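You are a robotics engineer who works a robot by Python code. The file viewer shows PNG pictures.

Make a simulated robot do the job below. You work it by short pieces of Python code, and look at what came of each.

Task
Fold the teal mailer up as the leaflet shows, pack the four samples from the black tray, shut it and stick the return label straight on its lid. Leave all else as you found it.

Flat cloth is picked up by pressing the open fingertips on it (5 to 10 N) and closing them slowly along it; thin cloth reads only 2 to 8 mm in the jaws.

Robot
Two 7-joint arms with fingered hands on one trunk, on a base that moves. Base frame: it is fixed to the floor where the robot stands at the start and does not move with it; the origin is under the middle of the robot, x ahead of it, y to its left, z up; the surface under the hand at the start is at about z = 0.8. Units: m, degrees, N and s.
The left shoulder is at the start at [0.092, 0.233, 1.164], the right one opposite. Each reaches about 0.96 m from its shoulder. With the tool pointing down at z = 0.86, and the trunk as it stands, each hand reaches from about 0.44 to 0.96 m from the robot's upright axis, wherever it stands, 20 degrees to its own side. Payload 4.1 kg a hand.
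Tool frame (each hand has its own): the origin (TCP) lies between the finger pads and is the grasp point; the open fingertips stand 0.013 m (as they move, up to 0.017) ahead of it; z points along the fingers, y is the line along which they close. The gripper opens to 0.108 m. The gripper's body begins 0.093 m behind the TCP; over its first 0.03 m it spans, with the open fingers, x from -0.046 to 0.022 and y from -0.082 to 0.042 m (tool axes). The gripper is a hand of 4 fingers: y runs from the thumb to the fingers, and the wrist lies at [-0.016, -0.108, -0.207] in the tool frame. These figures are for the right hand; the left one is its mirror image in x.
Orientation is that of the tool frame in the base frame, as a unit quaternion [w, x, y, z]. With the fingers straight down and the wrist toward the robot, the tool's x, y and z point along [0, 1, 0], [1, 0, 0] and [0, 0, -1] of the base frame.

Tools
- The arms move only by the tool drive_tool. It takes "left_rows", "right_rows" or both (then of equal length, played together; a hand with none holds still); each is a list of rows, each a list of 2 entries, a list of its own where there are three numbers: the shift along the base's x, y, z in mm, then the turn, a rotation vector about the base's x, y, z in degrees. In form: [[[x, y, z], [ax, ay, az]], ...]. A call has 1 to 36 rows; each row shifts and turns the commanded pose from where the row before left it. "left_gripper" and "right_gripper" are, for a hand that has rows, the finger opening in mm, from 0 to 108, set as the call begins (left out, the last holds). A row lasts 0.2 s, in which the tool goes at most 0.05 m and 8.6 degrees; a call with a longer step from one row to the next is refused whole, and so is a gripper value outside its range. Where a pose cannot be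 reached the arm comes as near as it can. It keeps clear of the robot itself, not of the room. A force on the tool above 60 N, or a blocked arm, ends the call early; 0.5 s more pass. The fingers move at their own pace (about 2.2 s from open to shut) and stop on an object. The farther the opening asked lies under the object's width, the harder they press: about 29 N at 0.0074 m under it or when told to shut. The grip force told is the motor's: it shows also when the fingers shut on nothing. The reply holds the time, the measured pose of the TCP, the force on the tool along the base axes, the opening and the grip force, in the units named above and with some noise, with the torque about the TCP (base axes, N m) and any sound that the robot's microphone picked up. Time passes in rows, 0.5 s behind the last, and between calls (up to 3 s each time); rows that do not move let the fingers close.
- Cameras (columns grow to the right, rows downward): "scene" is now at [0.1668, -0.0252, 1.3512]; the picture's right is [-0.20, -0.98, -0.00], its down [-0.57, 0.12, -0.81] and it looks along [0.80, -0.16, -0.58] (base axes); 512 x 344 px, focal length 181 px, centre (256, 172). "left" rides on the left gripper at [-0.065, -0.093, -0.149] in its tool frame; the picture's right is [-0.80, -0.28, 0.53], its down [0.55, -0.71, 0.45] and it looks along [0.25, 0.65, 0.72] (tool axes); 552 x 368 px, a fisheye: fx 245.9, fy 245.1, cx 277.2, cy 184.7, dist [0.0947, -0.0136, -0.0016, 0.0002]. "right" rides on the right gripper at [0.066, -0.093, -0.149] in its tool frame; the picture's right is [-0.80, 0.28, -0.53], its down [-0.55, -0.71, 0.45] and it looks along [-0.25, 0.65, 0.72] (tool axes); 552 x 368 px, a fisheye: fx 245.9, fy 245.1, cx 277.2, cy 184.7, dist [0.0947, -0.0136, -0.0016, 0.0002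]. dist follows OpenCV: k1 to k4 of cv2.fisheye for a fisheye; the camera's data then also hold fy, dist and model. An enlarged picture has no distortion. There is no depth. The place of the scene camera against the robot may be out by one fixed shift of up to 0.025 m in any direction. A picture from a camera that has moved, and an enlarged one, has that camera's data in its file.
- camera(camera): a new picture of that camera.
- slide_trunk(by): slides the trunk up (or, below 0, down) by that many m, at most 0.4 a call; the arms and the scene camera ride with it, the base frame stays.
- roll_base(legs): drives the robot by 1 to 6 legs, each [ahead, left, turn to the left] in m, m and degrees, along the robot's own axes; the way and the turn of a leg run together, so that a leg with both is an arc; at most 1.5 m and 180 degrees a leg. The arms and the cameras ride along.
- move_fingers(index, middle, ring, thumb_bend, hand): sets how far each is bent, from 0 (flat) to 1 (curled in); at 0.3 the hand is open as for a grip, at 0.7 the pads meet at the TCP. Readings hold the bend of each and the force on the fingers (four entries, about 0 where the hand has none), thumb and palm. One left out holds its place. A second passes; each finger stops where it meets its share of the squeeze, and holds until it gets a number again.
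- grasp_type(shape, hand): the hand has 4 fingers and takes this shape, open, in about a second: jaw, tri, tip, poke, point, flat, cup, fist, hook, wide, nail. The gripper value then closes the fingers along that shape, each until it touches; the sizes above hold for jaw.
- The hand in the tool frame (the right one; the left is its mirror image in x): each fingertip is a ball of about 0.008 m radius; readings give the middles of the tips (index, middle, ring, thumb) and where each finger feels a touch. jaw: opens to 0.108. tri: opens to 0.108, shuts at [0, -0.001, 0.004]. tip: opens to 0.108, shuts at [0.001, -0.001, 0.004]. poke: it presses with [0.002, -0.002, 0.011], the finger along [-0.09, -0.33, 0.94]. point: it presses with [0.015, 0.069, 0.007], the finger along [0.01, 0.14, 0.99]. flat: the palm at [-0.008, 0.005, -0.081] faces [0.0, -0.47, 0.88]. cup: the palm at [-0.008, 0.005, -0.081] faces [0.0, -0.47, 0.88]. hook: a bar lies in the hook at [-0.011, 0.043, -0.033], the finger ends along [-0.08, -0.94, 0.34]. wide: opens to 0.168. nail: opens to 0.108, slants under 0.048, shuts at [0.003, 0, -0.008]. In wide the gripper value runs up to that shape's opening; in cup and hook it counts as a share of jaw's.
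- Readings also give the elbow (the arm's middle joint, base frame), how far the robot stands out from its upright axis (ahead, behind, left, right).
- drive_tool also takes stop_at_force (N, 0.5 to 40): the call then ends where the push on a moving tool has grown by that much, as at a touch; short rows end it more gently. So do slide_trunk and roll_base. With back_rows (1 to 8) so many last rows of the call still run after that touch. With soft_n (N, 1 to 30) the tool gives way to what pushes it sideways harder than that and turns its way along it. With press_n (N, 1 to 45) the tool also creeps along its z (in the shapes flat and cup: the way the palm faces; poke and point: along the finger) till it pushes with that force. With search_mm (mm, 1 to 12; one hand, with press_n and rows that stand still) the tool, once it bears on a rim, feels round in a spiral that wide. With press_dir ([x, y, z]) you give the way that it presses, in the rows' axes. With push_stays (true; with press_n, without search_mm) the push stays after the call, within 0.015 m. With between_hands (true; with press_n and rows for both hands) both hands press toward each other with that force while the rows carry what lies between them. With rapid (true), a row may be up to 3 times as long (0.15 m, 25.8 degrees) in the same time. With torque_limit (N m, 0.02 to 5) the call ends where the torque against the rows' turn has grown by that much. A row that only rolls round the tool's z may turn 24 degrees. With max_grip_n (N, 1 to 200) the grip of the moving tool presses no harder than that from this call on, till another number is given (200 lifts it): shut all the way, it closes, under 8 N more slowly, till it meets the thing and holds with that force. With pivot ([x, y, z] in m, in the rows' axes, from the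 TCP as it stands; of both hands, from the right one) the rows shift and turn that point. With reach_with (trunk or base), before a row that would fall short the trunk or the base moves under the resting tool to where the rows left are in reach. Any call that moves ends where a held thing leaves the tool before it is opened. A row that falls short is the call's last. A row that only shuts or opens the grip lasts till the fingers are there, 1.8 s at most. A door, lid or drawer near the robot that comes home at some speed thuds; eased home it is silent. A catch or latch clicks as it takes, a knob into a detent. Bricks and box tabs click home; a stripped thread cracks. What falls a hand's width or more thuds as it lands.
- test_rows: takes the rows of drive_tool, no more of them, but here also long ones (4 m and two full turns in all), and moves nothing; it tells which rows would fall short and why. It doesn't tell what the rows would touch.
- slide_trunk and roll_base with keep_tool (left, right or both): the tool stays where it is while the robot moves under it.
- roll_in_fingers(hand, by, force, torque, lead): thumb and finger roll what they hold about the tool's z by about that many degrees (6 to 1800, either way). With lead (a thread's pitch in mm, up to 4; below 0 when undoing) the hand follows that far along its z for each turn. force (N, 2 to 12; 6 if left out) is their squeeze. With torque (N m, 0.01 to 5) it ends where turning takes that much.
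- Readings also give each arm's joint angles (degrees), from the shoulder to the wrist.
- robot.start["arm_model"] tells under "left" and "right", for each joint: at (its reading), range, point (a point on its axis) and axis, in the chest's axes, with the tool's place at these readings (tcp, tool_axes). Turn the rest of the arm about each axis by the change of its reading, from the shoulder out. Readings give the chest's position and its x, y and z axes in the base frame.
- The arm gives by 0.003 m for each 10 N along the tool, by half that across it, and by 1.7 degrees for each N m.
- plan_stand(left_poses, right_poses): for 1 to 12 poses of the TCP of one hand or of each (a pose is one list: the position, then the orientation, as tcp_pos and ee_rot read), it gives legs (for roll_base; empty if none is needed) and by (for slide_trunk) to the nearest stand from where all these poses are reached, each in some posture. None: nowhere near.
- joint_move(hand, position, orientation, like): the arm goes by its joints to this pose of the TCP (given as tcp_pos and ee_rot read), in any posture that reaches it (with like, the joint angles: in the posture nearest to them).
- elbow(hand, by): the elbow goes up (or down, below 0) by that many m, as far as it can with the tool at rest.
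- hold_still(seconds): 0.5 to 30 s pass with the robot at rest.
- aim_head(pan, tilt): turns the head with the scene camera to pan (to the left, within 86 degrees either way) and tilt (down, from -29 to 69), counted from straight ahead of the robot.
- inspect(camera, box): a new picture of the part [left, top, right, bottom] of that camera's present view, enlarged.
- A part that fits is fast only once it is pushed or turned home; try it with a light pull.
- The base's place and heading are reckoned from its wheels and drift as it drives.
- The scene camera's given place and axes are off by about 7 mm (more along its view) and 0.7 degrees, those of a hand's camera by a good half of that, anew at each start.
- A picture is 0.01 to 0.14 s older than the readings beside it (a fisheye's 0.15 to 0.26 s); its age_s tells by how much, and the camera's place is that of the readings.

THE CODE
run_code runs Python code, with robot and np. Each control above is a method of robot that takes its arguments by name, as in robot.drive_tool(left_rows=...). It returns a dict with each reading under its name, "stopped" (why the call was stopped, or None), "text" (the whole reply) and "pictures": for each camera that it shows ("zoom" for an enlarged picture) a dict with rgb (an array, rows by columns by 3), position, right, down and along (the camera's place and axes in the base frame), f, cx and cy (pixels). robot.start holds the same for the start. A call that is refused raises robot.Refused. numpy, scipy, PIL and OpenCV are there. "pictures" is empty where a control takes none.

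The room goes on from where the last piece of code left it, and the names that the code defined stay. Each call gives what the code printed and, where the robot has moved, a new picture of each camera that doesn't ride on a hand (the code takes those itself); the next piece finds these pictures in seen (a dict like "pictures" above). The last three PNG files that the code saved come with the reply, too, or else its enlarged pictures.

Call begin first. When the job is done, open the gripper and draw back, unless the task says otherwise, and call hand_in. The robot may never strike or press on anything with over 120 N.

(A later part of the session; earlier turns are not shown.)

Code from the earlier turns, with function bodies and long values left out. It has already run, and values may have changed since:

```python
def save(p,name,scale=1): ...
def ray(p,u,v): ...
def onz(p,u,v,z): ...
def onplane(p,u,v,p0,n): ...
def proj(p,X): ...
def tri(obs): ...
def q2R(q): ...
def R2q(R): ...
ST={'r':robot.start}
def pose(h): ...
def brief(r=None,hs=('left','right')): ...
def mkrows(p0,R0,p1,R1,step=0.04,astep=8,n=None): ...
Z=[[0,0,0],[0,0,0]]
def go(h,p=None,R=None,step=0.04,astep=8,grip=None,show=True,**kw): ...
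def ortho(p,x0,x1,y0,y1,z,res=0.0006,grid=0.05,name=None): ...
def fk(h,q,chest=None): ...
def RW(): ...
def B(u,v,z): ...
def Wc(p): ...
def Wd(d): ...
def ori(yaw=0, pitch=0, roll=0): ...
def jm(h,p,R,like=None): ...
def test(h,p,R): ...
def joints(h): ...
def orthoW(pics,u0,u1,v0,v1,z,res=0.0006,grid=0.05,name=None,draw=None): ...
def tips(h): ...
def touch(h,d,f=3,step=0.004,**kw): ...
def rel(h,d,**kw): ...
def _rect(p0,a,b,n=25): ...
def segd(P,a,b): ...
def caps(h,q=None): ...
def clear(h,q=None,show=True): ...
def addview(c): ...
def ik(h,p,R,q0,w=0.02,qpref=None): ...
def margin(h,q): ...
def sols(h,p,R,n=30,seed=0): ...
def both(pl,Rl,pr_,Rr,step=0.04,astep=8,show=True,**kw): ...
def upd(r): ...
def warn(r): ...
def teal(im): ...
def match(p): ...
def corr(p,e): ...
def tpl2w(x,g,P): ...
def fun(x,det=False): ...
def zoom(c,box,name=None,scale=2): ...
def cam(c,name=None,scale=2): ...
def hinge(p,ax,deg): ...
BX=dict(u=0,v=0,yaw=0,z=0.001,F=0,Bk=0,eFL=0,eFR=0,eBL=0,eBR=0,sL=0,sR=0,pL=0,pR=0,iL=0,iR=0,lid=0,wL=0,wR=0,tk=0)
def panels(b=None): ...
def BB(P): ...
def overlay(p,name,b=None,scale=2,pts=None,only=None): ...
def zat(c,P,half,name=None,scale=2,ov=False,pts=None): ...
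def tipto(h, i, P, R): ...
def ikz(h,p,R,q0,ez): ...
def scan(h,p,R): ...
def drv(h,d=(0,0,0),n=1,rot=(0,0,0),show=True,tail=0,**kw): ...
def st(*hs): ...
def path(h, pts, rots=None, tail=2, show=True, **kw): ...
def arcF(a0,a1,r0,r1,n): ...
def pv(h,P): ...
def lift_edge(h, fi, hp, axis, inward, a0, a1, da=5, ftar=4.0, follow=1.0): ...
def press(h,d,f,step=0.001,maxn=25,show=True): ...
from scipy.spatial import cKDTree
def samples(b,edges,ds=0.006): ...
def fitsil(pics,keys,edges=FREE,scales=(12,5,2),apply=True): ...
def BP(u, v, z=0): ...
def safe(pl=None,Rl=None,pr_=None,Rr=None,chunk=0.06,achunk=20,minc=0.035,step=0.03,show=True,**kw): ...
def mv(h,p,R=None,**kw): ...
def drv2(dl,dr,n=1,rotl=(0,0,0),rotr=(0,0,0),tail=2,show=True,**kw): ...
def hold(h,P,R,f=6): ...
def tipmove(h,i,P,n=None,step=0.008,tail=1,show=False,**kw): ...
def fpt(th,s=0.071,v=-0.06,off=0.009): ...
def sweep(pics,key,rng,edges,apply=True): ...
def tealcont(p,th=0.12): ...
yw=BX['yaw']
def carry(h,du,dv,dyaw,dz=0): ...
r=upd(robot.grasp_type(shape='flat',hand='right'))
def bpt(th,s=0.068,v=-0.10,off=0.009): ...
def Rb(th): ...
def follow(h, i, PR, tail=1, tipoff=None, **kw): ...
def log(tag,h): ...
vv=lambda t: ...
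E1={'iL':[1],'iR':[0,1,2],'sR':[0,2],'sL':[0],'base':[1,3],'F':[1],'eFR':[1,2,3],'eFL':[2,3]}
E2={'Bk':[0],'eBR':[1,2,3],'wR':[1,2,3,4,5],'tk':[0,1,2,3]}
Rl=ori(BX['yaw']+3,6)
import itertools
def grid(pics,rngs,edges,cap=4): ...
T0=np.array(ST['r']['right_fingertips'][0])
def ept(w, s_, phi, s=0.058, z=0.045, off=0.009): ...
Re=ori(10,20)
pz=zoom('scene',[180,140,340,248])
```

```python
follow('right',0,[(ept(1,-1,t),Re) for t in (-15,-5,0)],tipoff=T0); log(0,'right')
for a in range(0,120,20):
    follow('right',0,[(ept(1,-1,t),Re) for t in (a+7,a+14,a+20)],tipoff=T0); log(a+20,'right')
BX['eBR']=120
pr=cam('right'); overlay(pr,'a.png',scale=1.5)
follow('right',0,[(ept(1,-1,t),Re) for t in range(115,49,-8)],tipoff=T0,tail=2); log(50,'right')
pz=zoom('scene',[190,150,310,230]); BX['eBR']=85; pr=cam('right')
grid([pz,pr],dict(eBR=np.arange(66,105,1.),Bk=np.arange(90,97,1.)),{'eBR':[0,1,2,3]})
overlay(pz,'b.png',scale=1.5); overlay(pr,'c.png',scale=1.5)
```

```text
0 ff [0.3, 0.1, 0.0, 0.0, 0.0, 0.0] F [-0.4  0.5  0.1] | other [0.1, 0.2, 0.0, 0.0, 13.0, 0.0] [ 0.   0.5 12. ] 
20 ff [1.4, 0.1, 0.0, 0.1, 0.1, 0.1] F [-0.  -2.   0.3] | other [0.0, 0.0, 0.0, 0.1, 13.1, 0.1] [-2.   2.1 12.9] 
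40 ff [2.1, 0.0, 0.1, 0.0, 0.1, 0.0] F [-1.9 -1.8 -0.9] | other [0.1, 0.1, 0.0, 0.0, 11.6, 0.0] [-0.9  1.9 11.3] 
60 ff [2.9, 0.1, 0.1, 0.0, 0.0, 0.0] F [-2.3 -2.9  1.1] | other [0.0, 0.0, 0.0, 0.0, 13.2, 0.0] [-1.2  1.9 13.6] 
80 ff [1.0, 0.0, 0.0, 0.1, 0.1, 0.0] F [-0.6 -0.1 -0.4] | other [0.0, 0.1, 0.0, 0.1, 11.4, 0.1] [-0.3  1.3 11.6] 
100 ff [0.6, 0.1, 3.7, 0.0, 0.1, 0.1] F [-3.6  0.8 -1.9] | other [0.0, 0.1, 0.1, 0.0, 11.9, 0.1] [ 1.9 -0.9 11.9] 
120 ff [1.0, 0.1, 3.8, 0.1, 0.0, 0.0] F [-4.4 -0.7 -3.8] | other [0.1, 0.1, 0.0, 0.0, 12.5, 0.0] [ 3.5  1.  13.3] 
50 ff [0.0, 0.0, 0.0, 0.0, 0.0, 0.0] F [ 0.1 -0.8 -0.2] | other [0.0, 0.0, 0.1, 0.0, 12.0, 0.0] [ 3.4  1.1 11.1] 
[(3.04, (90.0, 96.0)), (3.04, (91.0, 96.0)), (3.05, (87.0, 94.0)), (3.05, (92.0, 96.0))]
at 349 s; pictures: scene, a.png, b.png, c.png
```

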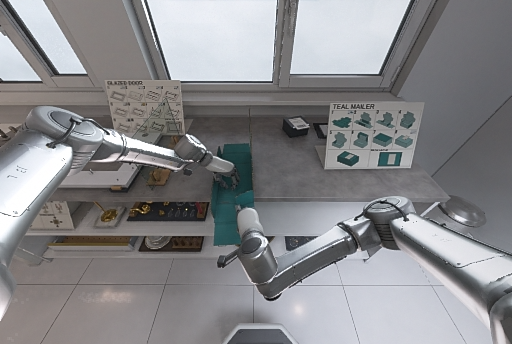

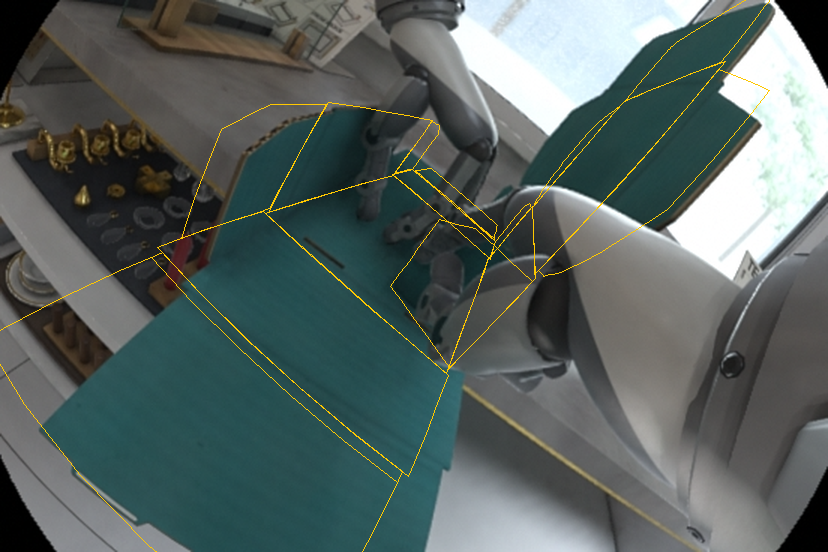

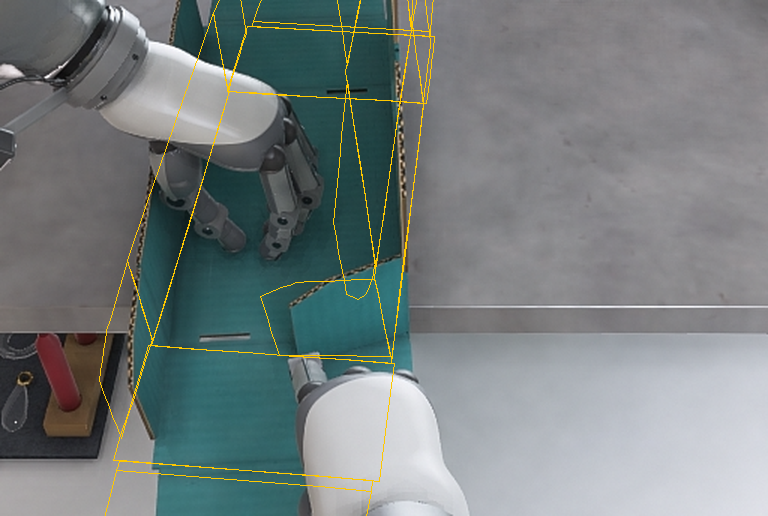

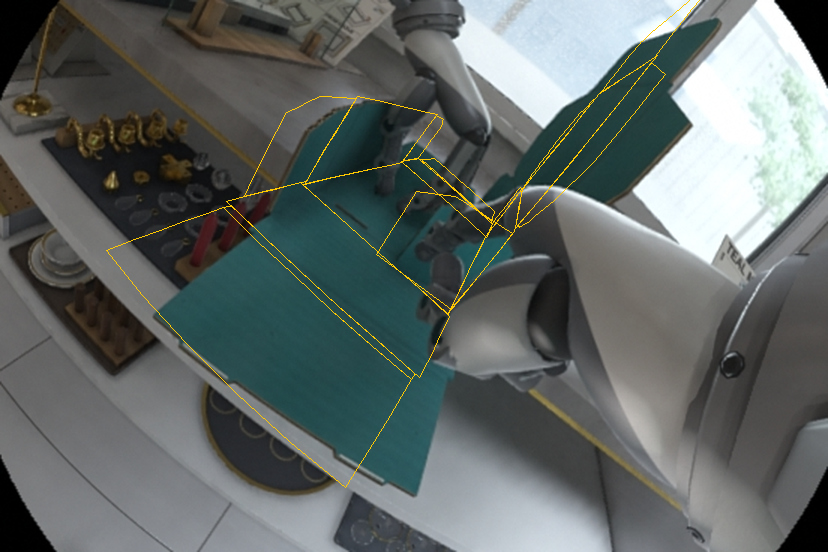

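```python
drv('right',[-0.04,0,0.03],3,show=False)
def fitpose(pics,edges,du=0.012,dy=12,extra=()):
    u0,v0,y0=BX['u'],BX['v'],BX['yaw']
    grid(pics,dict(u=u0+np.linspace(-du,du,7),v=v0+np.linspace(-du,du,7),yaw=y0+np.linspace(-dy,dy,13)),edges,cap=8)
    fitsil(pics,['u','v','yaw']+list(extra),edges,scales=(3,1.5))
pz=zoom('scene',[160,110,360,244]); pr=cam('right'); BX.update(Bk=94,eBR=60,yaw=-88)
fitpose([pz,pr],E1,extra=['F'])
grid([pz,pr],dict(eBR=np.arange(40,90,2.),Bk=np.arange(86,97,1.)),{'eBR':[0,1,2,3]})
overlay(pz,'b.png',scale=1.5); overlay(pr,'c.png',scale=1.5)
```

```text
[(3.3, (-0.1641, 0.0563, -86.0)), (3.35, (-0.1601, 0.0563, -86.0)), (3.36, (-0.1601, 0.0523, -88.0)), (3.39, (-0.1681, 0.0563, -86.0))]
{'u': -0.1589, 'v': 0.0548, 'yaw': -86.8514, 'F': 87.4943} inliers 0.49
[(1.15, (72.0, 92.0)), (1.16, (70.0, 93.0)), (1.17, (70.0, 92.0)), (1.22, (72.0, 93.0))]
at 350 s; pictures: scene, b.png, c.png
```

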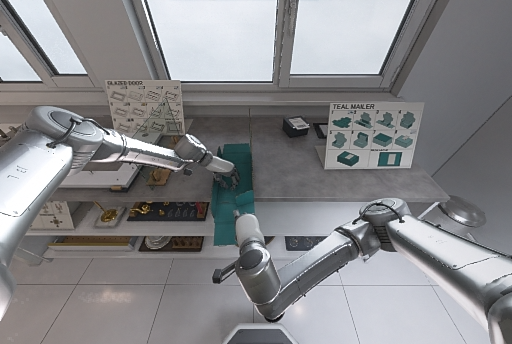

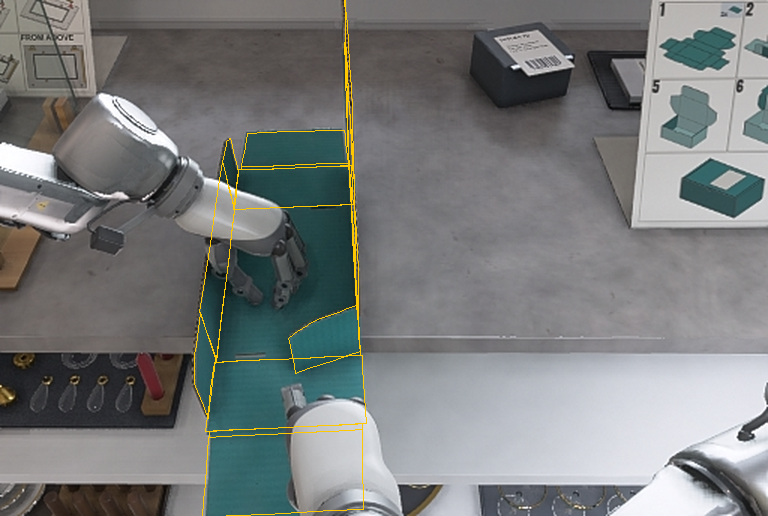

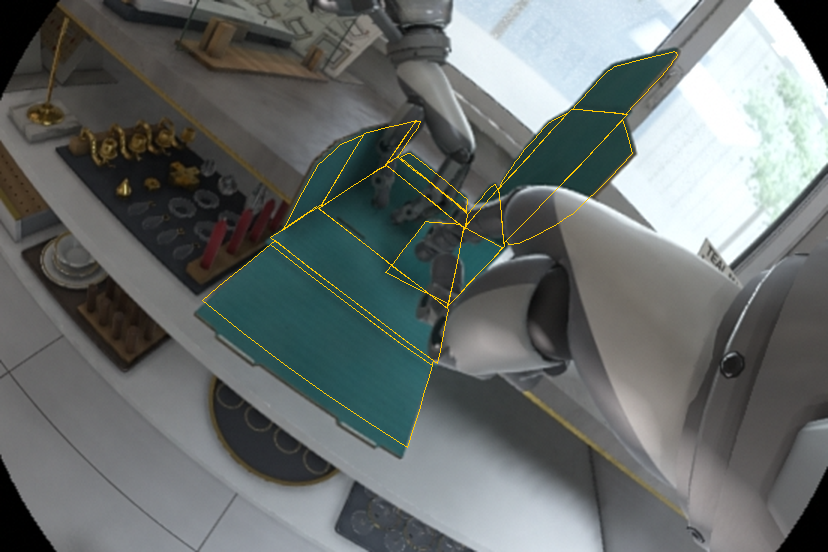

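```python
Re=ori(-15,28)
mv('right',tipto('right',0,ept(1,-1,55,z=0.052),Re),Re,show=False); joints('right')
follow('right',0,[(ept(1,-1,t,z=0.052),Re) for t in range(62,98,7)],tipoff=T0); log(97,'right')
for a in (107,117,126):
    follow('right',0,[(ept(1,-1,t,z=0.052),Re) for t in (a-5,a)],tipoff=T0); log(a,'right')
BX['eBR']=124
pz=zoom('scene',[190,150,310,230]); overlay(pz,'a.png',scale=1.5)
follow('right',0,[(ept(1,-1,t,z=0.052),Re) for t in range(120,49,-8)],tipoff=T0,tail=2); log(50,'right')
pz=zoom('scene',[190,150,310,230]); BX['eBR']=85; pr=cam('right')
grid([pz,pr],dict(eBR=np.arange(66,105,1.),Bk=np.arange(90,95,1.)),{'eBR':[0,1,2,3]})
overlay(pz,'b.png',scale=1.5)
```

```text
right q [46.1, 7.8, -97.1, 98.3, -15.1, -115.0, 114.3] elbow [-0.517 -0.28   0.976] wrist [-0.567  0.052  0.952]
97 ff [0.4, 0.1, 0.0, 0.0, 0.0, 0.0] F [-0.9  0.3 -0.5] | other [0.0, 0.0, 0.0, 0.1, 11.4, 0.0] [ 3.3  0.5 11.7] 
107 ff [0.7, 0.0, 0.0, 0.1, 0.1, 0.0] F [-0.5 -0.2 -0.2] | other [0.0, 0.0, 0.0, 0.0, 12.4, 0.0] [ 2.6  1.9 12.4] 
117 ff [0.8, 0.0, 0.1, 0.1, 0.1, 0.0] F [-0.3  0.7  0.4] | other [0.2, 0.0, 0.0, 0.0, 13.1, 0.0] [ 2.3  0.5 13.1] 
126 ff [0.9, 0.0, 0.0, 0.1, 0.1, 0.0] F [-1.4  0.1 -0.3] | other [0.1, 0.0, 0.0, 0.0, 12.0, 0.0] [ 3.6  0.8 12.1] 
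50 ff [0.0, 0.0, 0.1, 0.1, 0.0, 0.0] F [-0.4  0.1 -0.4] | other [0.0, 0.0, 0.0, 0.0, 12.0, 0.0] [ 2.7  0.8 10.9] 
[(1.6, (83.0, 90.0)), (1.62, (82.0, 90.0)), (1.63, (84.0, 90.0)), (1.65, (87.0, 90.0))]
at 359 s; pictures: scene, a.png, b.png
```

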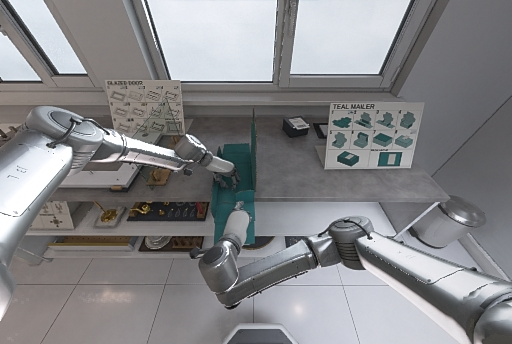

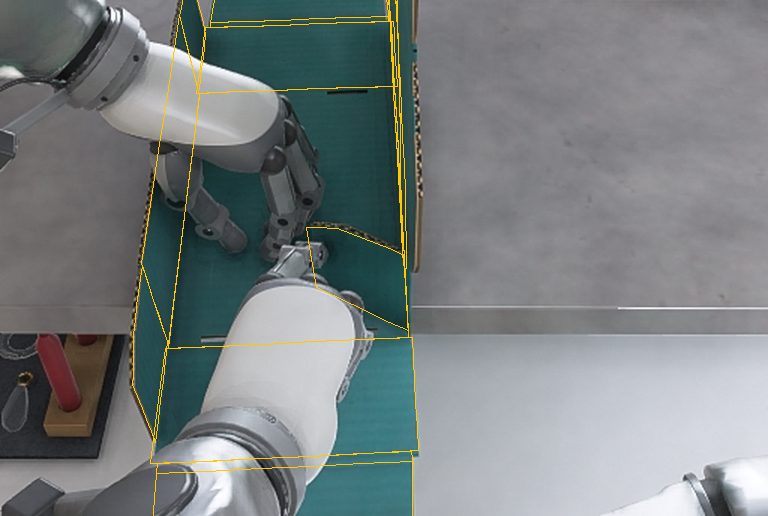

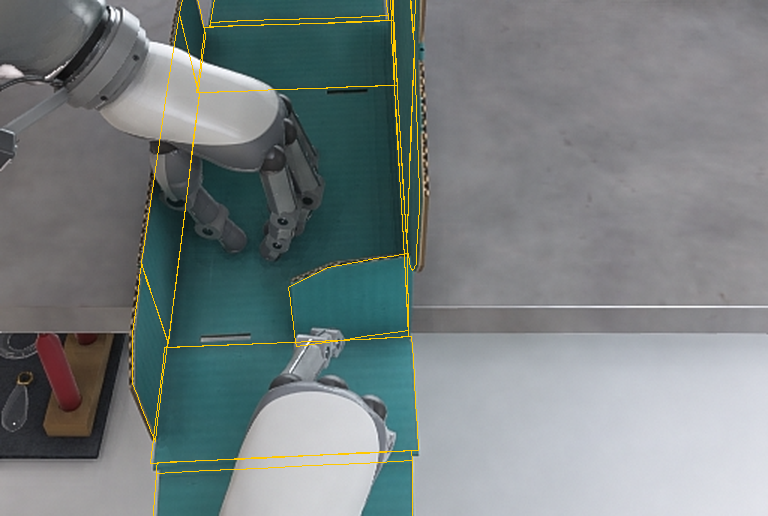

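```python
BX.update(eBR=85,Bk=91)
drv('right',[-0.06,0,0.01],3,show=False)
upd(robot.elbow(hand='right',by=0.15)); joints('right')
Re=ori(2,25)
ep=lambda t:ept(-1,-1,t,s=0.061,z=0.05)
mv('right',tipto('right',0,ep(-15)+[-0.045,0,0],Re),Re,show=False); joints('right')
follow('right',0,[(ep(-15),Re)],tipoff=T0); log(-15,'right')
overlay(zoom('scene',[170,150,290,230]),'a.png',scale=1.2,pts=tips('right'))
follow('right',0,[(ep(t),Re) for t in (-7,0)],tipoff=T0); log(0,'right')
for a in range(0,126,21):
    follow('right',0,[(ep(t),Re) for t in (a+7,a+14,a+21)],tipoff=T0); log(a+21,'right')
BX['eFR']=124
overlay(zoom('scene',[190,150,310,230]),'b.png',scale=1.2,pts=tips('right'))
follow('right',0,[(ep(t),Re) for t in range(120,49,-8)],tipoff=T0,tail=2); log(50,'right')
drv('right',[-0.03,0,0.0],2,show=False)
pz=zoom('scene',[190,150,310,230]); BX['eFR']=85; pr=cam('right')
grid([pz,pr],dict(eFR=np.arange(60,105,1.),F=np.arange(85,93,1.)),{'eFR':[0,1,2,3]})
overlay(pz,'c.png',scale=1.5)
```

```text
!! right hand out of reach, approached as far as the arm can: row 1
   right q [30.0, 4.8, -90.0, 101.0, -35.5, -115.4, 98.9] elbow [-0.605 -0.28   0.913] wrist [-0.63   0.05   0.962]
   right q [34.3, -3.8, -92.2, 92.1, -29.0, -102.4, 95.5] elbow [-0.593 -0.219  0.927] wrist [-0.632  0.112  0.963]
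-15 ff [0.1, 0.1, 0.0, 0.0, 0.0, 0.0] F [ 0.3  0.1 -0.2] | other [0.0, 0.1, 0.0, 0.1, 11.8, 0.0] [ 1.3  0.5 11.2] 
0 ff [0.1, 0.0, 0.0, 0.0, 0.1, 0.1] F [0.3 0.1 0.5] | other [0.0, 0.0, 0.0, 0.1, 12.7, 0.0] [ 0.9  1.3 12.8] 
21 ff [1.1, 0.0, 0.0, 0.1, 0.1, 0.0] F [-0.7  1.3  0.8] | other [0.0, 0.1, 0.1, 0.0, 12.2, 0.0] [ 1.5  0.1 10.9] 
42 ff [1.3, 0.0, 0.1, 0.1, 0.0, 0.1] F [-0.9  0.5  0.2] | other [0.0, 0.0, 0.1, 0.1, 13.0, 0.0] [ 2.4 -0.2 12.4] 
63 ff [0.9, 0.1, 0.0, 0.0, 0.0, 0.0] F [-0.6  0.3 -0.6] | other [0.1, 0.1, 0.0, 0.0, 12.2, 0.0] [ 1.8  1.  11.7] 
84 ff [0.8, 0.0, 0.0, 0.0, 0.1, 0.0] F [-1.4 -1.1 -0.1] | other [0.0, 0.0, 0.1, 0.1, 12.4, 0.0] [ 1.2  0.3 11.6] 
105 ff [0.9, 0.0, 0.1, 0.0, 0.0, 0.0] F [ 0.  -0.3 -0.3] | other [0.0, 0.1, 0.0, 0.0, 12.3, 0.0] [ 1.2  1.2 12.9] 
126 ff [1.0, 0.0, 0.0, 0.0, 0.1, 0.1] F [-0.6 -0.2  0. ] | other [0.0, 0.1, 0.0, 0.0, 13.8, 0.1] [ 1.5  1.2 13.8] 
50 ff [0.1, 0.1, 0.0, 0.0, 0.0, 0.0] F [-0.5  0.1 -1.6] | other [0.0, 0.0, 0.0, 0.0, 11.4, 0.0] [ 2.1  0.8 11.8] 
[(1.72, (85.0, 85.0)), (1.72, (83.0, 85.0)), (1.73, (82.0, 85.0)), (1.73, (87.0, 85.0))]
at 375 s; pictures: scene, a.png, b.png, c.png
```

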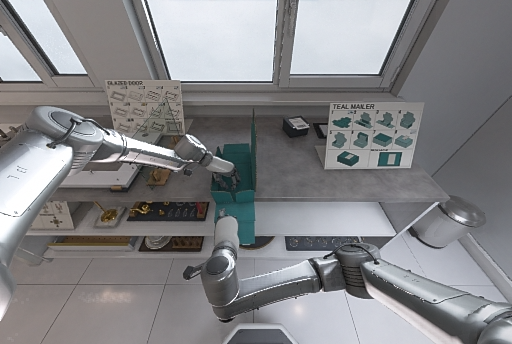

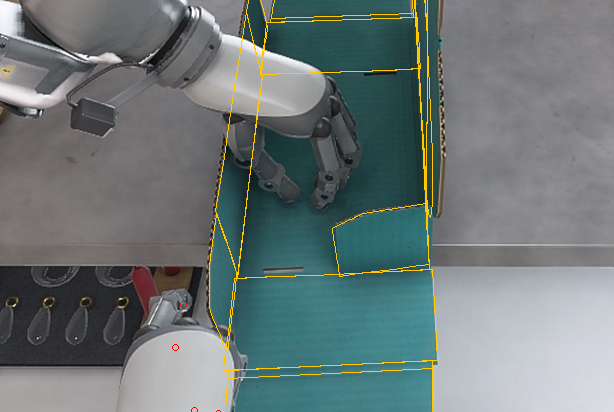

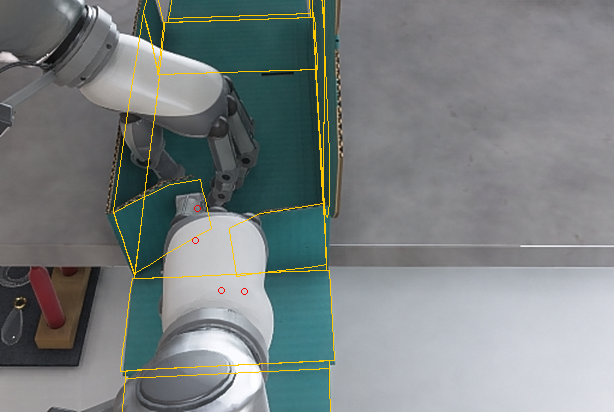

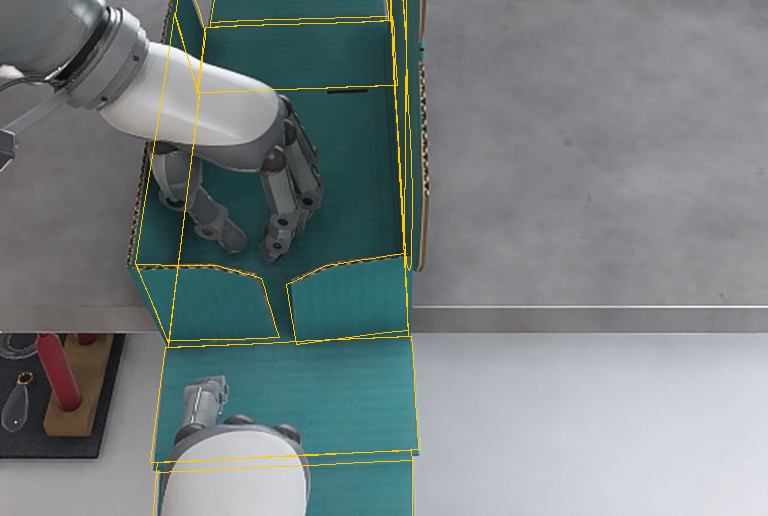

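```python
BX.update(eFR=86,F=87)
drv('right',[-0.02,-0.03,0.05],3,show=False)
mv('right',B(-0.47,-0.22,0.93),ori(25,15)); joints('right')
mv('right',B(-0.40,-0.42,1.02),ori(25,0)); upd(robot.elbow(hand='right',by=0.2)); joints('right')
drv('left',[0,0.01,0.11],4,show=False)
upd(robot.drive_tool(left_rows=[Z]*5,left_gripper=45))
pz=zoom('scene',[160,110,360,244]); fitsil([pz],['u','v','yaw','F'],E1,scales=(3,1.5))
yw=BX['yaw']
mv('left',BB(BP(-0.078,0.0,0.125)),ori(yw)); mv('left',BB(BP(-0.078,0.0,0.05)),ori(yw)); joints('left')
r=upd(robot.drive_tool(left_rows=[Z]*8,left_gripper=0,max_grip_n=20)); st('left'); print(r['left_gripper_force'])
carry('left',0,-0.06,30)
pz=zoom('scene',[160,100,360,234]); overlay(pz,'a.png',scale=1.2); joints('left')
```

```text
!! right hand out of reach, approached as far as the arm can: row 7 (row 7: joint 4 at its end (1 is at the shoulder); short by 0.026 m and 3.0 degrees)
SAFE ABORT None 0.4403910071273677
   clear left {'glass': (0.09, 'fore2')}
   clear right {}
left tcp [-0.2049  0.0761  0.8181] F [-1.1  1.4 13.6] idx [-0.2133  0.0637  0.8151] thb [-0.2047  0.0895  0.814 ] ff [0.0, 0.0, 0.1, 0.1, 13.4, 0.0] op 0.0102 
right tcp [-0.4575 -0.1384  0.9119] F [ 1.  -0.9  0.8] idx [-0.4003 -0.104   0.9329] thb [-0.4383 -0.1198  0.9501] ff [0.0, 0.1, 0.0, 0.0, 0.1, 0.1] op 0.1037 
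Traceback (most recent call last):
  File "code64", line 4, in <module>
    mv('right',B(-0.47,-0.22,0.93),ori(25,15)); joints('right')
    ~~^^^^^^^^^^^^^^^^^^^^^^^^^^^^^^^^^^^^^^^^
  File "code40", line 20, in mv
    return safe(p,R,**kw) if h=='left' else safe(None,None,p,R,**kw)
                                            ~~~~^^^^^^^^^^^^^^^^^^^^
  File "code40", line 15, in safe
    if r['stopped'] or 'out of reach' in r['text'] or (c<minc and c<c0-0.002): print('SAFE ABORT',r['stopped'],c); clear('left'); clear('right'); st(); raise RuntimeError('abort')
                                                                                                                                                        ^^^^^^^^^^^^^^^^^^^^^^^^^^^
RuntimeError: abort
at 379 s; pictures: scene
```

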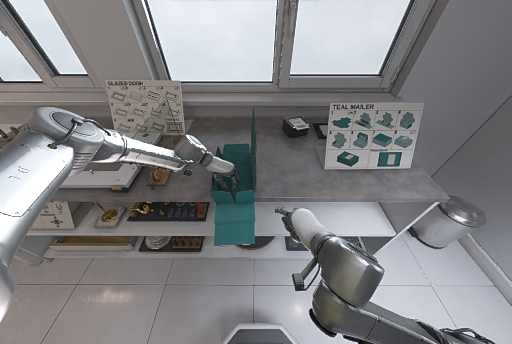

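```python
joints('right')
mv('right',B(-0.33,-0.36,0.97),ori(25,5)); upd(robot.elbow(hand='right',by=0.2)); joints('right')
mv('right',B(-0.33,-0.45,1.05),ori(25,0)); joints('right')
drv('left',[0,0.01,0.11],4,show=False)
upd(robot.drive_tool(left_rows=[Z]*5,left_gripper=45))
pz=zoom('scene',[160,110,360,244]); fitsil([pz],['u','v','yaw','F'],E1,scales=(3,1.5))
yw=BX['yaw']
mv('left',BB(BP(-0.078,0.0,0.125)),ori(yw)); mv('left',BB(BP(-0.078,0.0,0.05)),ori(yw)); joints('left')
r=upd(robot.drive_tool(left_rows=[Z]*8,left_gripper=0,max_grip_n=20)); st('left'); print(r['left_gripper_force'])
carry('left',0,-0.06,30)
pz=zoom('scene',[160,100,360,234]); overlay(pz,'a.png',scale=1.2); joints('left')
```

```text
right q [6.5, 30.1, -60.4, 144.0, -22.2, -84.4, 48.9] elbow [-0.738 -0.463  0.907] wrist [-0.615 -0.2    1.077]
  !! right hand out of reach, approached as far as the arm can: row 1 (row 1: joint 4 at its end (1 is at the shoulder); short by 0.016 m and 1.0 degrees)
SAFE ABORT None 0.43109991702002765
   clear left {'glass': (0.091, 'fore2')}
   clear right {}
left tcp [-0.205   0.0763  0.8181] F [-0.3  1.4 12.4] idx [-0.2133  0.0639  0.8151] thb [-0.2049  0.0885  0.8137] ff [0.0, 0.0, 0.0, 0.0, 13.0, 0.0] op 0.01 
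right tcp [-0.4516 -0.1488  0.9146] F [-0.4 -0.1  0.1] idx [-0.3945 -0.1141  0.9353] thb [-0.4322 -0.1302  0.9527] ff [0.0, 0.1, 0.0, 0.1, 0.0, 0.1] op 0.1037 
Traceback (most recent call last):
  File "code65", line 3, in <module>
    mv('right',B(-0.33,-0.36,0.97),ori(25,5)); upd(robot.elbow(hand='right',by=0.2)); joints('right')
    ~~^^^^^^^^^^^^^^^^^^^^^^^^^^^^^^^^^^^^^^^
  File "code40", line 20, in mv
    return safe(p,R,**kw) if h=='left' else safe(None,None,p,R,**kw)
                                            ~~~~^^^^^^^^^^^^^^^^^^^^
  File "code40", line 15, in safe
    if r['stopped'] or 'out of reach' in r['text'] or (c<minc and c<c0-0.002): print('SAFE ABORT',r['stopped'],c); clear('left'); clear('right'); st(); raise RuntimeError('abort')
                                                                                                                                                        ^^^^^^^^^^^^^^^^^^^^^^^^^^^
RuntimeError: abort
at 380 s; pictures: scene
```

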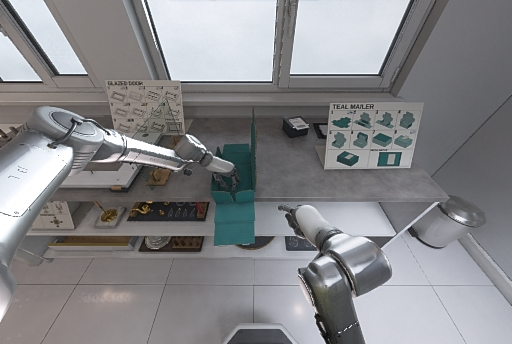

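```python
drv('right',[0.10,-0.03,0.0],5); joints('right')
upd(robot.elbow(hand='right',by=0.3)); joints('right')
mv('right',B(-0.30,-0.40,1.0),ori(20,0)); joints('right')
```

```text
right tcp [-0.3524 -0.1804  0.9138] F [ 0.9 -0.2  0.3] idx [-0.2952 -0.1457  0.9345] thb [-0.3329 -0.1618  0.9519] ff [0.0, 0.0, 0.0, 0.0, 0.0, 0.1] op 0.1037 
   right q [4.2, 13.6, -29.8, 134.8, -2.7, -79.2, 19.2] elbow [-0.742 -0.37   0.874] wrist [-0.507 -0.245  1.081]
   right q [57.9, 60.4, -99.7, 135.4, -9.9, -69.2, 101.6] elbow [-0.527 -0.57   1.169] wrist [-0.507 -0.246  1.08 ]
right tcp [-0.2991 -0.4002  1.0003] F [-0.2 -0.1 -0.6] idx [-0.2401 -0.3626  1.0006] thb [-0.2706 -0.3775  1.0294] ff [0.0, 0.0, 0.0, 0.0, 0.1, 0.1] op 0.1037 
   min clearance 0.265
   right q [81.2, 91.1, -105.7, 128.6, 44.6, -32.7, 61.6] elbow [-0.644 -0.643  1.35 ] wrist [-0.399 -0.449  1.21 ]
at 387 s; pictures: scene
```

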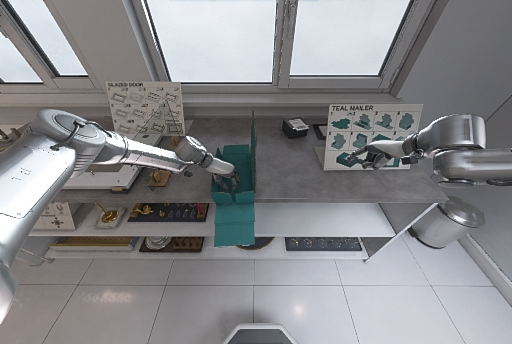

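```python
drv('left',[0,0.005,0.11],4,show=False)
upd(robot.drive_tool(left_rows=[Z]*5,left_gripper=45))
pz=zoom('scene',[160,110,360,244]); fitsil([pz],['u','v','yaw','F'],E1,scales=(3,1.5))
yw=BX['yaw']
mv('left',BB(BP(-0.078,0.0,0.125)),ori(yw)); mv('left',BB(BP(-0.078,0.0,0.05)),ori(yw)); joints('left')
r=upd(robot.drive_tool(left_rows=[Z]*8,left_gripper=0,max_grip_n=20)); st('left'); print(r['left_gripper_force'])
carry('left',0,-0.07,30)
pz=zoom('scene',[160,100,360,234]); overlay(pz,'a.png',scale=1.2); joints('left')
```

```text
{'u': -0.1592, 'v': 0.0534, 'yaw': -86.7895, 'F': 82.8771} inliers 0.74
left tcp [-0.1624  0.1301  0.9262] F [-0.5  0.3 -1. ] idx [-0.1686  0.0997  0.9226] thb [-0.1612  0.1599  0.9228] ff [0.0, 0.1, 0.1, 0.0, 0.1, 0.1] op 0.0421 
   min clearance 0.106
left tcp [-0.1651  0.1309  0.8488] F [ 0.4  0.1 -0.1] idx [-0.1715  0.1005  0.8448] thb [-0.1638  0.1607  0.8458] ff [0.0, 0.1, 0.0, 0.1, 0.0, 0.1] op 0.0421 
   min clearance 0.073
   left q [81.2, 42.3, -125.1, 57.3, -1.9, 46.3, 72.1] elbow [-0.429  0.333  1.234] wrist [-0.157  0.241  1.058]
left tcp [-0.1648  0.1309  0.8488] F [-1.5 -0.2 -0.1] idx [-0.174   0.1285  0.8449] thb [-0.1664  0.1415  0.8452] ff [12.3, 3.4, 3.9, 0.0, 19.6, 0.1] op 0.0003 
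20.0
left tcp [-0.2027  0.0479  0.849 ] F [-0.1 -1.1  0.4] idx [-0.2062  0.0421  0.8458] thb [-0.2094  0.0563  0.8453] ff [10.5, 2.8, 3.1, 0.1, 16.4, 0.0] op 0.0003 
   clear left {'glass': (0.148, 'fore2')}
   left q [87.2, 44.6, -126.7, 86.4, 0.6, 4.6, 97.2] elbow [-0.43   0.335  1.276] wrist [-0.25   0.149  1.058]
at 400 s; pictures: scene, a.png
```

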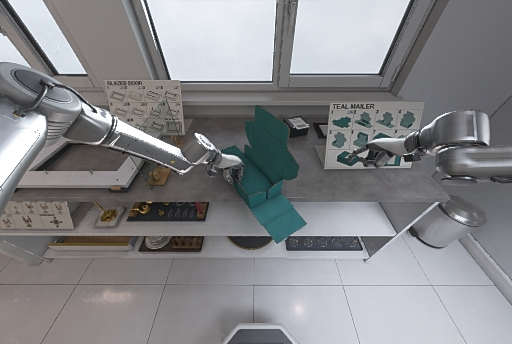

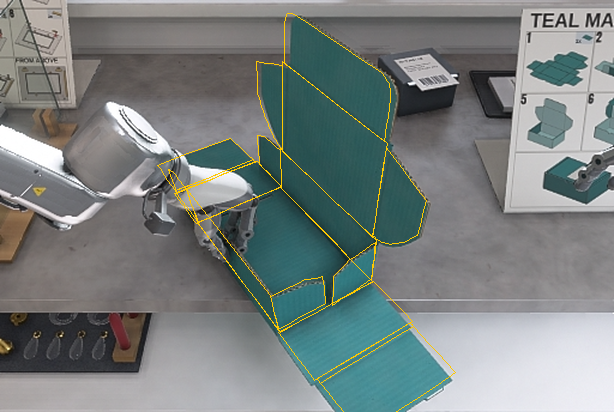

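```python
carry('left',-0.02,-0.05,30); carry('left',-0.025,-0.035,28); joints('left')
upd(robot.drive_tool(left_rows=[Z]*6,left_gripper=40))
drv('left',[0,0,0.08],3,show=False)
mv('left',B(-0.28,0.16,1.0),ori(-20))
r=upd(robot.roll_base(legs=[[-0.02,-0.07,0]])); print(r['robot x, y, heading'])
E0={'iL':[0,1,2],'iR':[0,1,2],'sR':[0,2],'sL':[0,2],'F':[1,3],'eFL':[1,2,3]}
pz=zoom('scene',[160,100,370,241]); fitpose([pz],E0,du=0.015,dy=6,extra=['F'])
ELID={'wL':[1,2,3,4,5],'wR':[1,2,3,4,5],'tk':[0,1,2,3,4,5,6],'eBL':[1,2,3]}
fitsil([pz],['Bk','lid'],ELID,scales=(4,2)); overlay(pz,'a.png',scale=2)
```

```text
left tcp [-0.2491 -0.0328  0.8478] F [0.1 1.2 1. ] idx [-0.2503 -0.0409  0.8435] thb [-0.259  -0.0288  0.8441] ff [12.3, 2.9, 3.6, 0.1, 18.7, 0.0] op 0.0003 
   clear left {}
left tcp [-0.2795 -0.1052  0.8501] F [ 0.4 -0.8 -0.3] idx [-0.2768 -0.1143  0.8458] thb [-0.2901 -0.1064  0.8465] ff [13.3, 2.3, 3.4, 0.1, 19.1, 0.0] op 0.0003 
   clear left {}
   left q [94.5, 21.0, -122.5, 107.0, 37.9, -61.2, 134.4] elbow [-0.395  0.171  1.284] wrist [-0.39  -0.087  1.06 ]
left tcp [-0.2815  0.161   0.9992] F [0.1 0.3 0.5] idx [-0.2585  0.1437  0.9949] thb [-0.3069  0.1724  0.9957] ff [0.1, 0.1, 0.0, 0.1, 0.1, 0.0] op 0.0385 
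   min clearance 0.192
[-0.2782, -0.2312, -6.8]
[(0.81, (-0.2042, -0.0966, 4.210499999999996)), (1.01, (-0.2042, -0.0966, 5.210499999999996)), (1.28, (-0.2042, -0.10160000000000001, 4.210499999999996)), (1.37, (-0.2042, -0.09160000000000001, 4.210499999999996))]
{'u': -0.205, 'v': -0.0971, 'yaw': 4.5846, 'F': 84.9993} inliers 0.97
{'Bk': 88.1754, 'lid': 1.0551} inliers 0.93
at 414 s; pictures: scene, a.png
```

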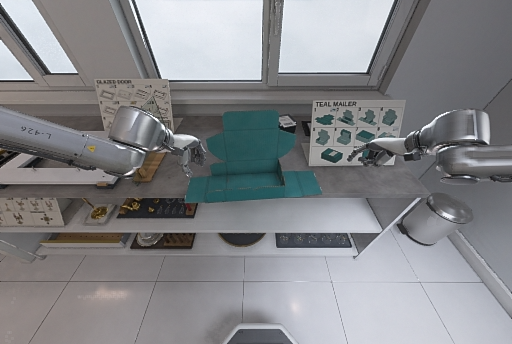

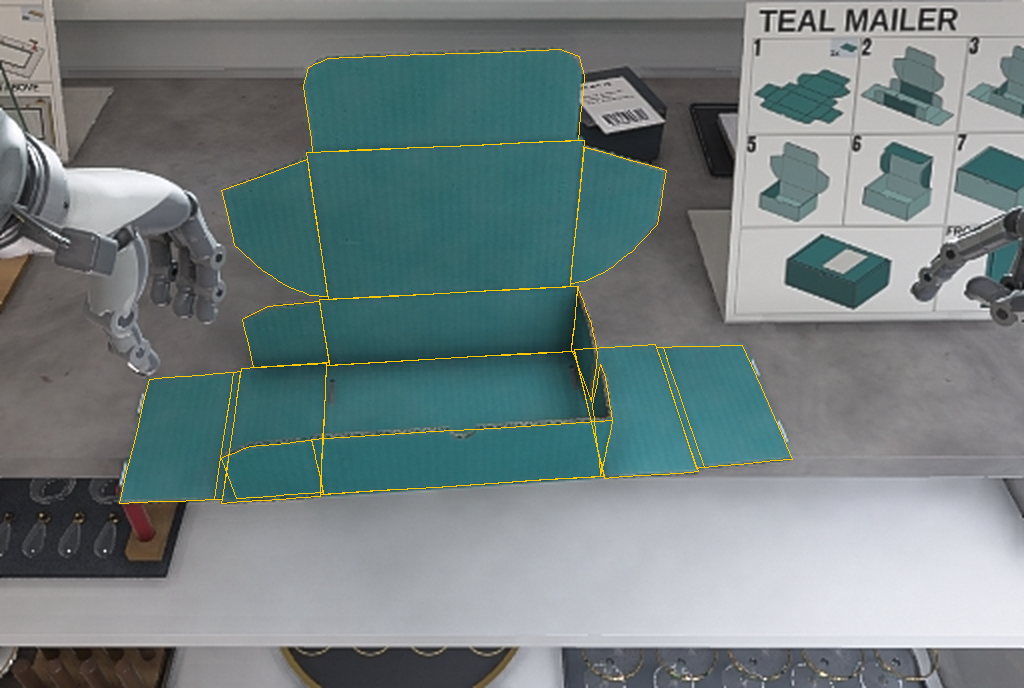

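```python
upd(robot.grasp_type(shape='point',hand='left')); upd(robot.grasp_type(shape='jaw',hand='right'))
upd(robot.drive_tool(right_rows=[Z]*9,right_gripper=30)); print(ST['r']['left_fingertips'])
TL=np.array(ST['r']['left_fingertips'][0])
for yw,pt,ph in [(-92,12,-20),(-75,25,100)]:
    R=ori(yw,pt); scan('left',BB(ept(1,1,ph))-R.apply(TL),R); print()
Rh=ori(65,0)
mv('right',BB(BP(-0.015,-0.04,0.15)),Rh); joints('right')
hold('right',BP(-0.015,-0.04),Rh,f=10); print(tips('right').round(4)); joints('right')
```

```text
[[-0.0149, 0.0683, 0.0004], [0.0119, -0.0076, -0.0611], [0.027, -0.0099, -0.0669], [-0.0111, 0.0336, -0.0286]]
1.33 [  72.   31. -147.   21.   36.   70.   52.] 38.5 [-0.453  0.228  1.143] clr 0.068
1.38 [  72.   32. -147.   22.   36.   70.   52.] 38.6 [-0.452  0.229  1.146] clr 0.069
1.43 [  72.   32. -147.   23.   36.   69.   51.] 38.9 [-0.451  0.229  1.149] clr 0.069
1.48 [  73.   32. -147.   24.   36.   68.   51.] 39.1 [-0.45   0.23   1.153] clr 0.069
1.53 [  73.   33. -147.   25.   36.   68.   51.] 39.4 [-0.45   0.231  1.156] clr 0.069
1.58 [  74.   33. -147.   26.   36.   67.   50.] 39.7 [-0.449  0.232  1.159] clr 0.07
1.63 [  74.   33. -147.   27.   36.   67.   50.] 40.1 [-0.449  0.233  1.162] clr 0.07
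1.68 [  74.   33. -147.   28.   36.   66.   50.] 40.4 [-0.448  0.233  1.165] clr 0.07

1.33 [  81.   41. -147.   69.   63.   55.   27.] 2.1 [-0.451  0.267  1.225] clr 0.081
1.38 [  82.   41. -147.   70.   63.   54.   27.] 3.1 [-0.451  0.267  1.227] clr 0.081
1.43 [  82.   41. -147.   70.   63.   54.   26.] 4.0 [-0.451  0.267  1.229] clr 0.082
1.48 [  82.   41. -147.   71.   63.   54.   26.] 4.8 [-0.451  0.268  1.23 ] clr 0.083
1.53 [  82.   42. -147.   71.   63.   53.   26.] 5.7 [-0.451  0.268  1.232] clr 0.083
1.58 [  83.   42. -147.   72.   64.   53.   25.] 6.6 [-0.451  0.268  1.234] clr 0.084
1.63 [  83.   42. -147.   72.   64.   52.   25.] 7.4 [-0.451  0.268  1.235] clr 0.085
1.68 [  83.   42. -147.   73.   64.   52.   25.] 8.3 [-0.451  0.269  1.237] clr 0.086

right tcp [-0.2165 -0.1375  0.951 ] F [-0.7  0.5 -0.4] idx [-0.2139 -0.1137  0.9475] thb [-0.2261 -0.1595  0.948 ] ff [0.1, 0.0, 0.0, 0.0, 0.1, 0.0] op 0.0283 
   min clearance 0.233
   right q [96.9, 41.5, -110.6, 98.4, 91.1, -18.7, 12.6] elbow [-0.436 -0.47   1.336] wrist [-0.25  -0.24   1.161]
right tcp [-0.217  -0.1381  0.8157] F [-0.5 -1.1 11.5] idx [-0.2172 -0.1157  0.8119] thb [-0.2264 -0.1582  0.8131] ff [1.8, 0.7, 0.0, 0.0, 9.1, 0.0] op 0.0298 
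[[-0.2172 -0.1157  0.8119]
 [-0.1994 -0.1233  0.8116]
 [-0.1821 -0.1286  0.816 ]
 [-0.2264 -0.1582  0.8131]]
   right q [82.9, 33.9, -113.2, 87.5, 73.8, -12.1, 20.1] elbow [-0.426 -0.452  1.232] wrist [-0.25  -0.24   1.026]
at 433 s; pictures: scene
```

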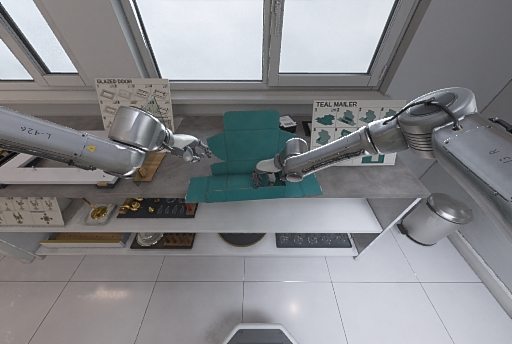

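```python
def testway(h,way,tip):
    rows=[]; p0,R0=pose(h)
    for P,R in way:
        p=BB(P)-R.apply(tip); rows+=mkrows(p0,R0,p,R,0.1,20); p0,R0=p,R
    t=robot.test_rows(**{h+'_rows':rows})['text']; print(len(rows),t.split('\n')[0][:300]); return t.startswith('every')
Re=ori(-68,22)
ep=lambda t:ept(1,1,t,s=0.06,z=0.048)
way=[(ep(0)+[-0.04,0.05,0.06],Re),(ep(-12)+[0,0.035,0.0],Re),(ep(-12),Re),(ep(60),Re),(ep(125),Re)]
if testway('left',way,TL):
    for P,R in way[:3]: mv('left',BB(P)-R.apply(TL),R)
    joints('left')
    overlay(zoom('scene',[150,110,290,204]),'a.png',scale=1.5,pts=tips('left')); overlay(cam('left'),'b.png',scale=1.5)
```

```text
7 every row is in reach
SAFE ABORT None -0.01788831499996342
   clear left {'glass': (-0.018, 'fore2')}
   clear right {}
left tcp [-0.1822  0.1983  0.8823] F [-0.5 -0.4  0.2] idx [-0.1726  0.1355  0.9073] thb [-0.1848  0.1752  0.9214] ff [0.0, 0.0, 0.0, 0.1, 0.0, 0.0] op 0.1037 
right tcp [-0.2169 -0.1371  0.8169] F [ 1.4  2.7 11.7] idx [-0.2144 -0.1106  0.8121] thb [-0.2251 -0.16    0.8135] ff [6.2, 0.0, 0.1, 0.0, 6.1, 0.2] op 0.0302 
Traceback (most recent call last):
  File "code70", line 11, in <module>
    for P,R in way[:3]: mv('left',BB(P)-R.apply(TL),R)
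                        ~~^^^^^^^^^^^^^^^^^^^^^^^^^^^^
  File "code40", line 20, in mv
    return safe(p,R,**kw) if h=='left' else safe(None,None,p,R,**kw)
           ~~~~^^^^^^^^^^
  File "code40", line 15, in safe
    if r['stopped'] or 'out of reach' in r['text'] or (c<minc and c<c0-0.002): print('SAFE ABORT',r['stopped'],c); clear('left'); clear('right'); st(); raise RuntimeError('abort')
                                                                                                                                                        ^^^^^^^^^^^^^^^^^^^^^^^^^^^
RuntimeError: abort
at 435 s; pictures: scene
```

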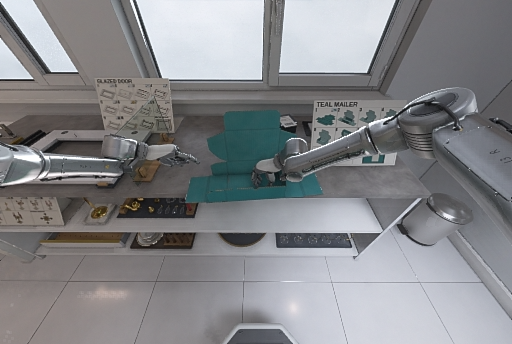

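```python
joints('left'); print([(n,a.round(3),b.round(3)) for n,a,b,r in caps('left')[2:4]])
pa=zoom('scene',[40,80,200,188],'a.png',1.5)
drv('left',[-0.08,-0.01,0.04],4); clear('left'); joints('left')
pb=zoom('scene',[40,80,200,188],'b.png',1.5)
```

```text
left q [67.6, 60.3, -111.0, 61.7, 17.2, 49.9, 56.4] elbow [-0.53   0.378  1.207] wrist [-0.237  0.369  1.035]
[('fore2', array([-0.442,  0.398,  1.144]), array([-0.237,  0.369,  1.035])), ('wrist', array([-0.237,  0.369,  1.035]), array([-0.211,  0.305,  0.992]))]
left tcp [-0.2636  0.1878  0.9242] F [-0.1  0.2 -0.4] idx [-0.2541  0.1249  0.9491] thb [-0.2663  0.1646  0.9633] ff [0.0, 0.1, 0.0, 0.1, 0.0, 0.0] op 0.1037 
   clear left {'glass': (0.053, 'wrist')}
   left q [68.3, 75.3, -107.5, 87.8, 12.3, 37.6, 55.6] elbow [-0.595  0.435  1.257] wrist [-0.318  0.36   1.076]
at 437 s; pictures: scene, a.png, b.png
```

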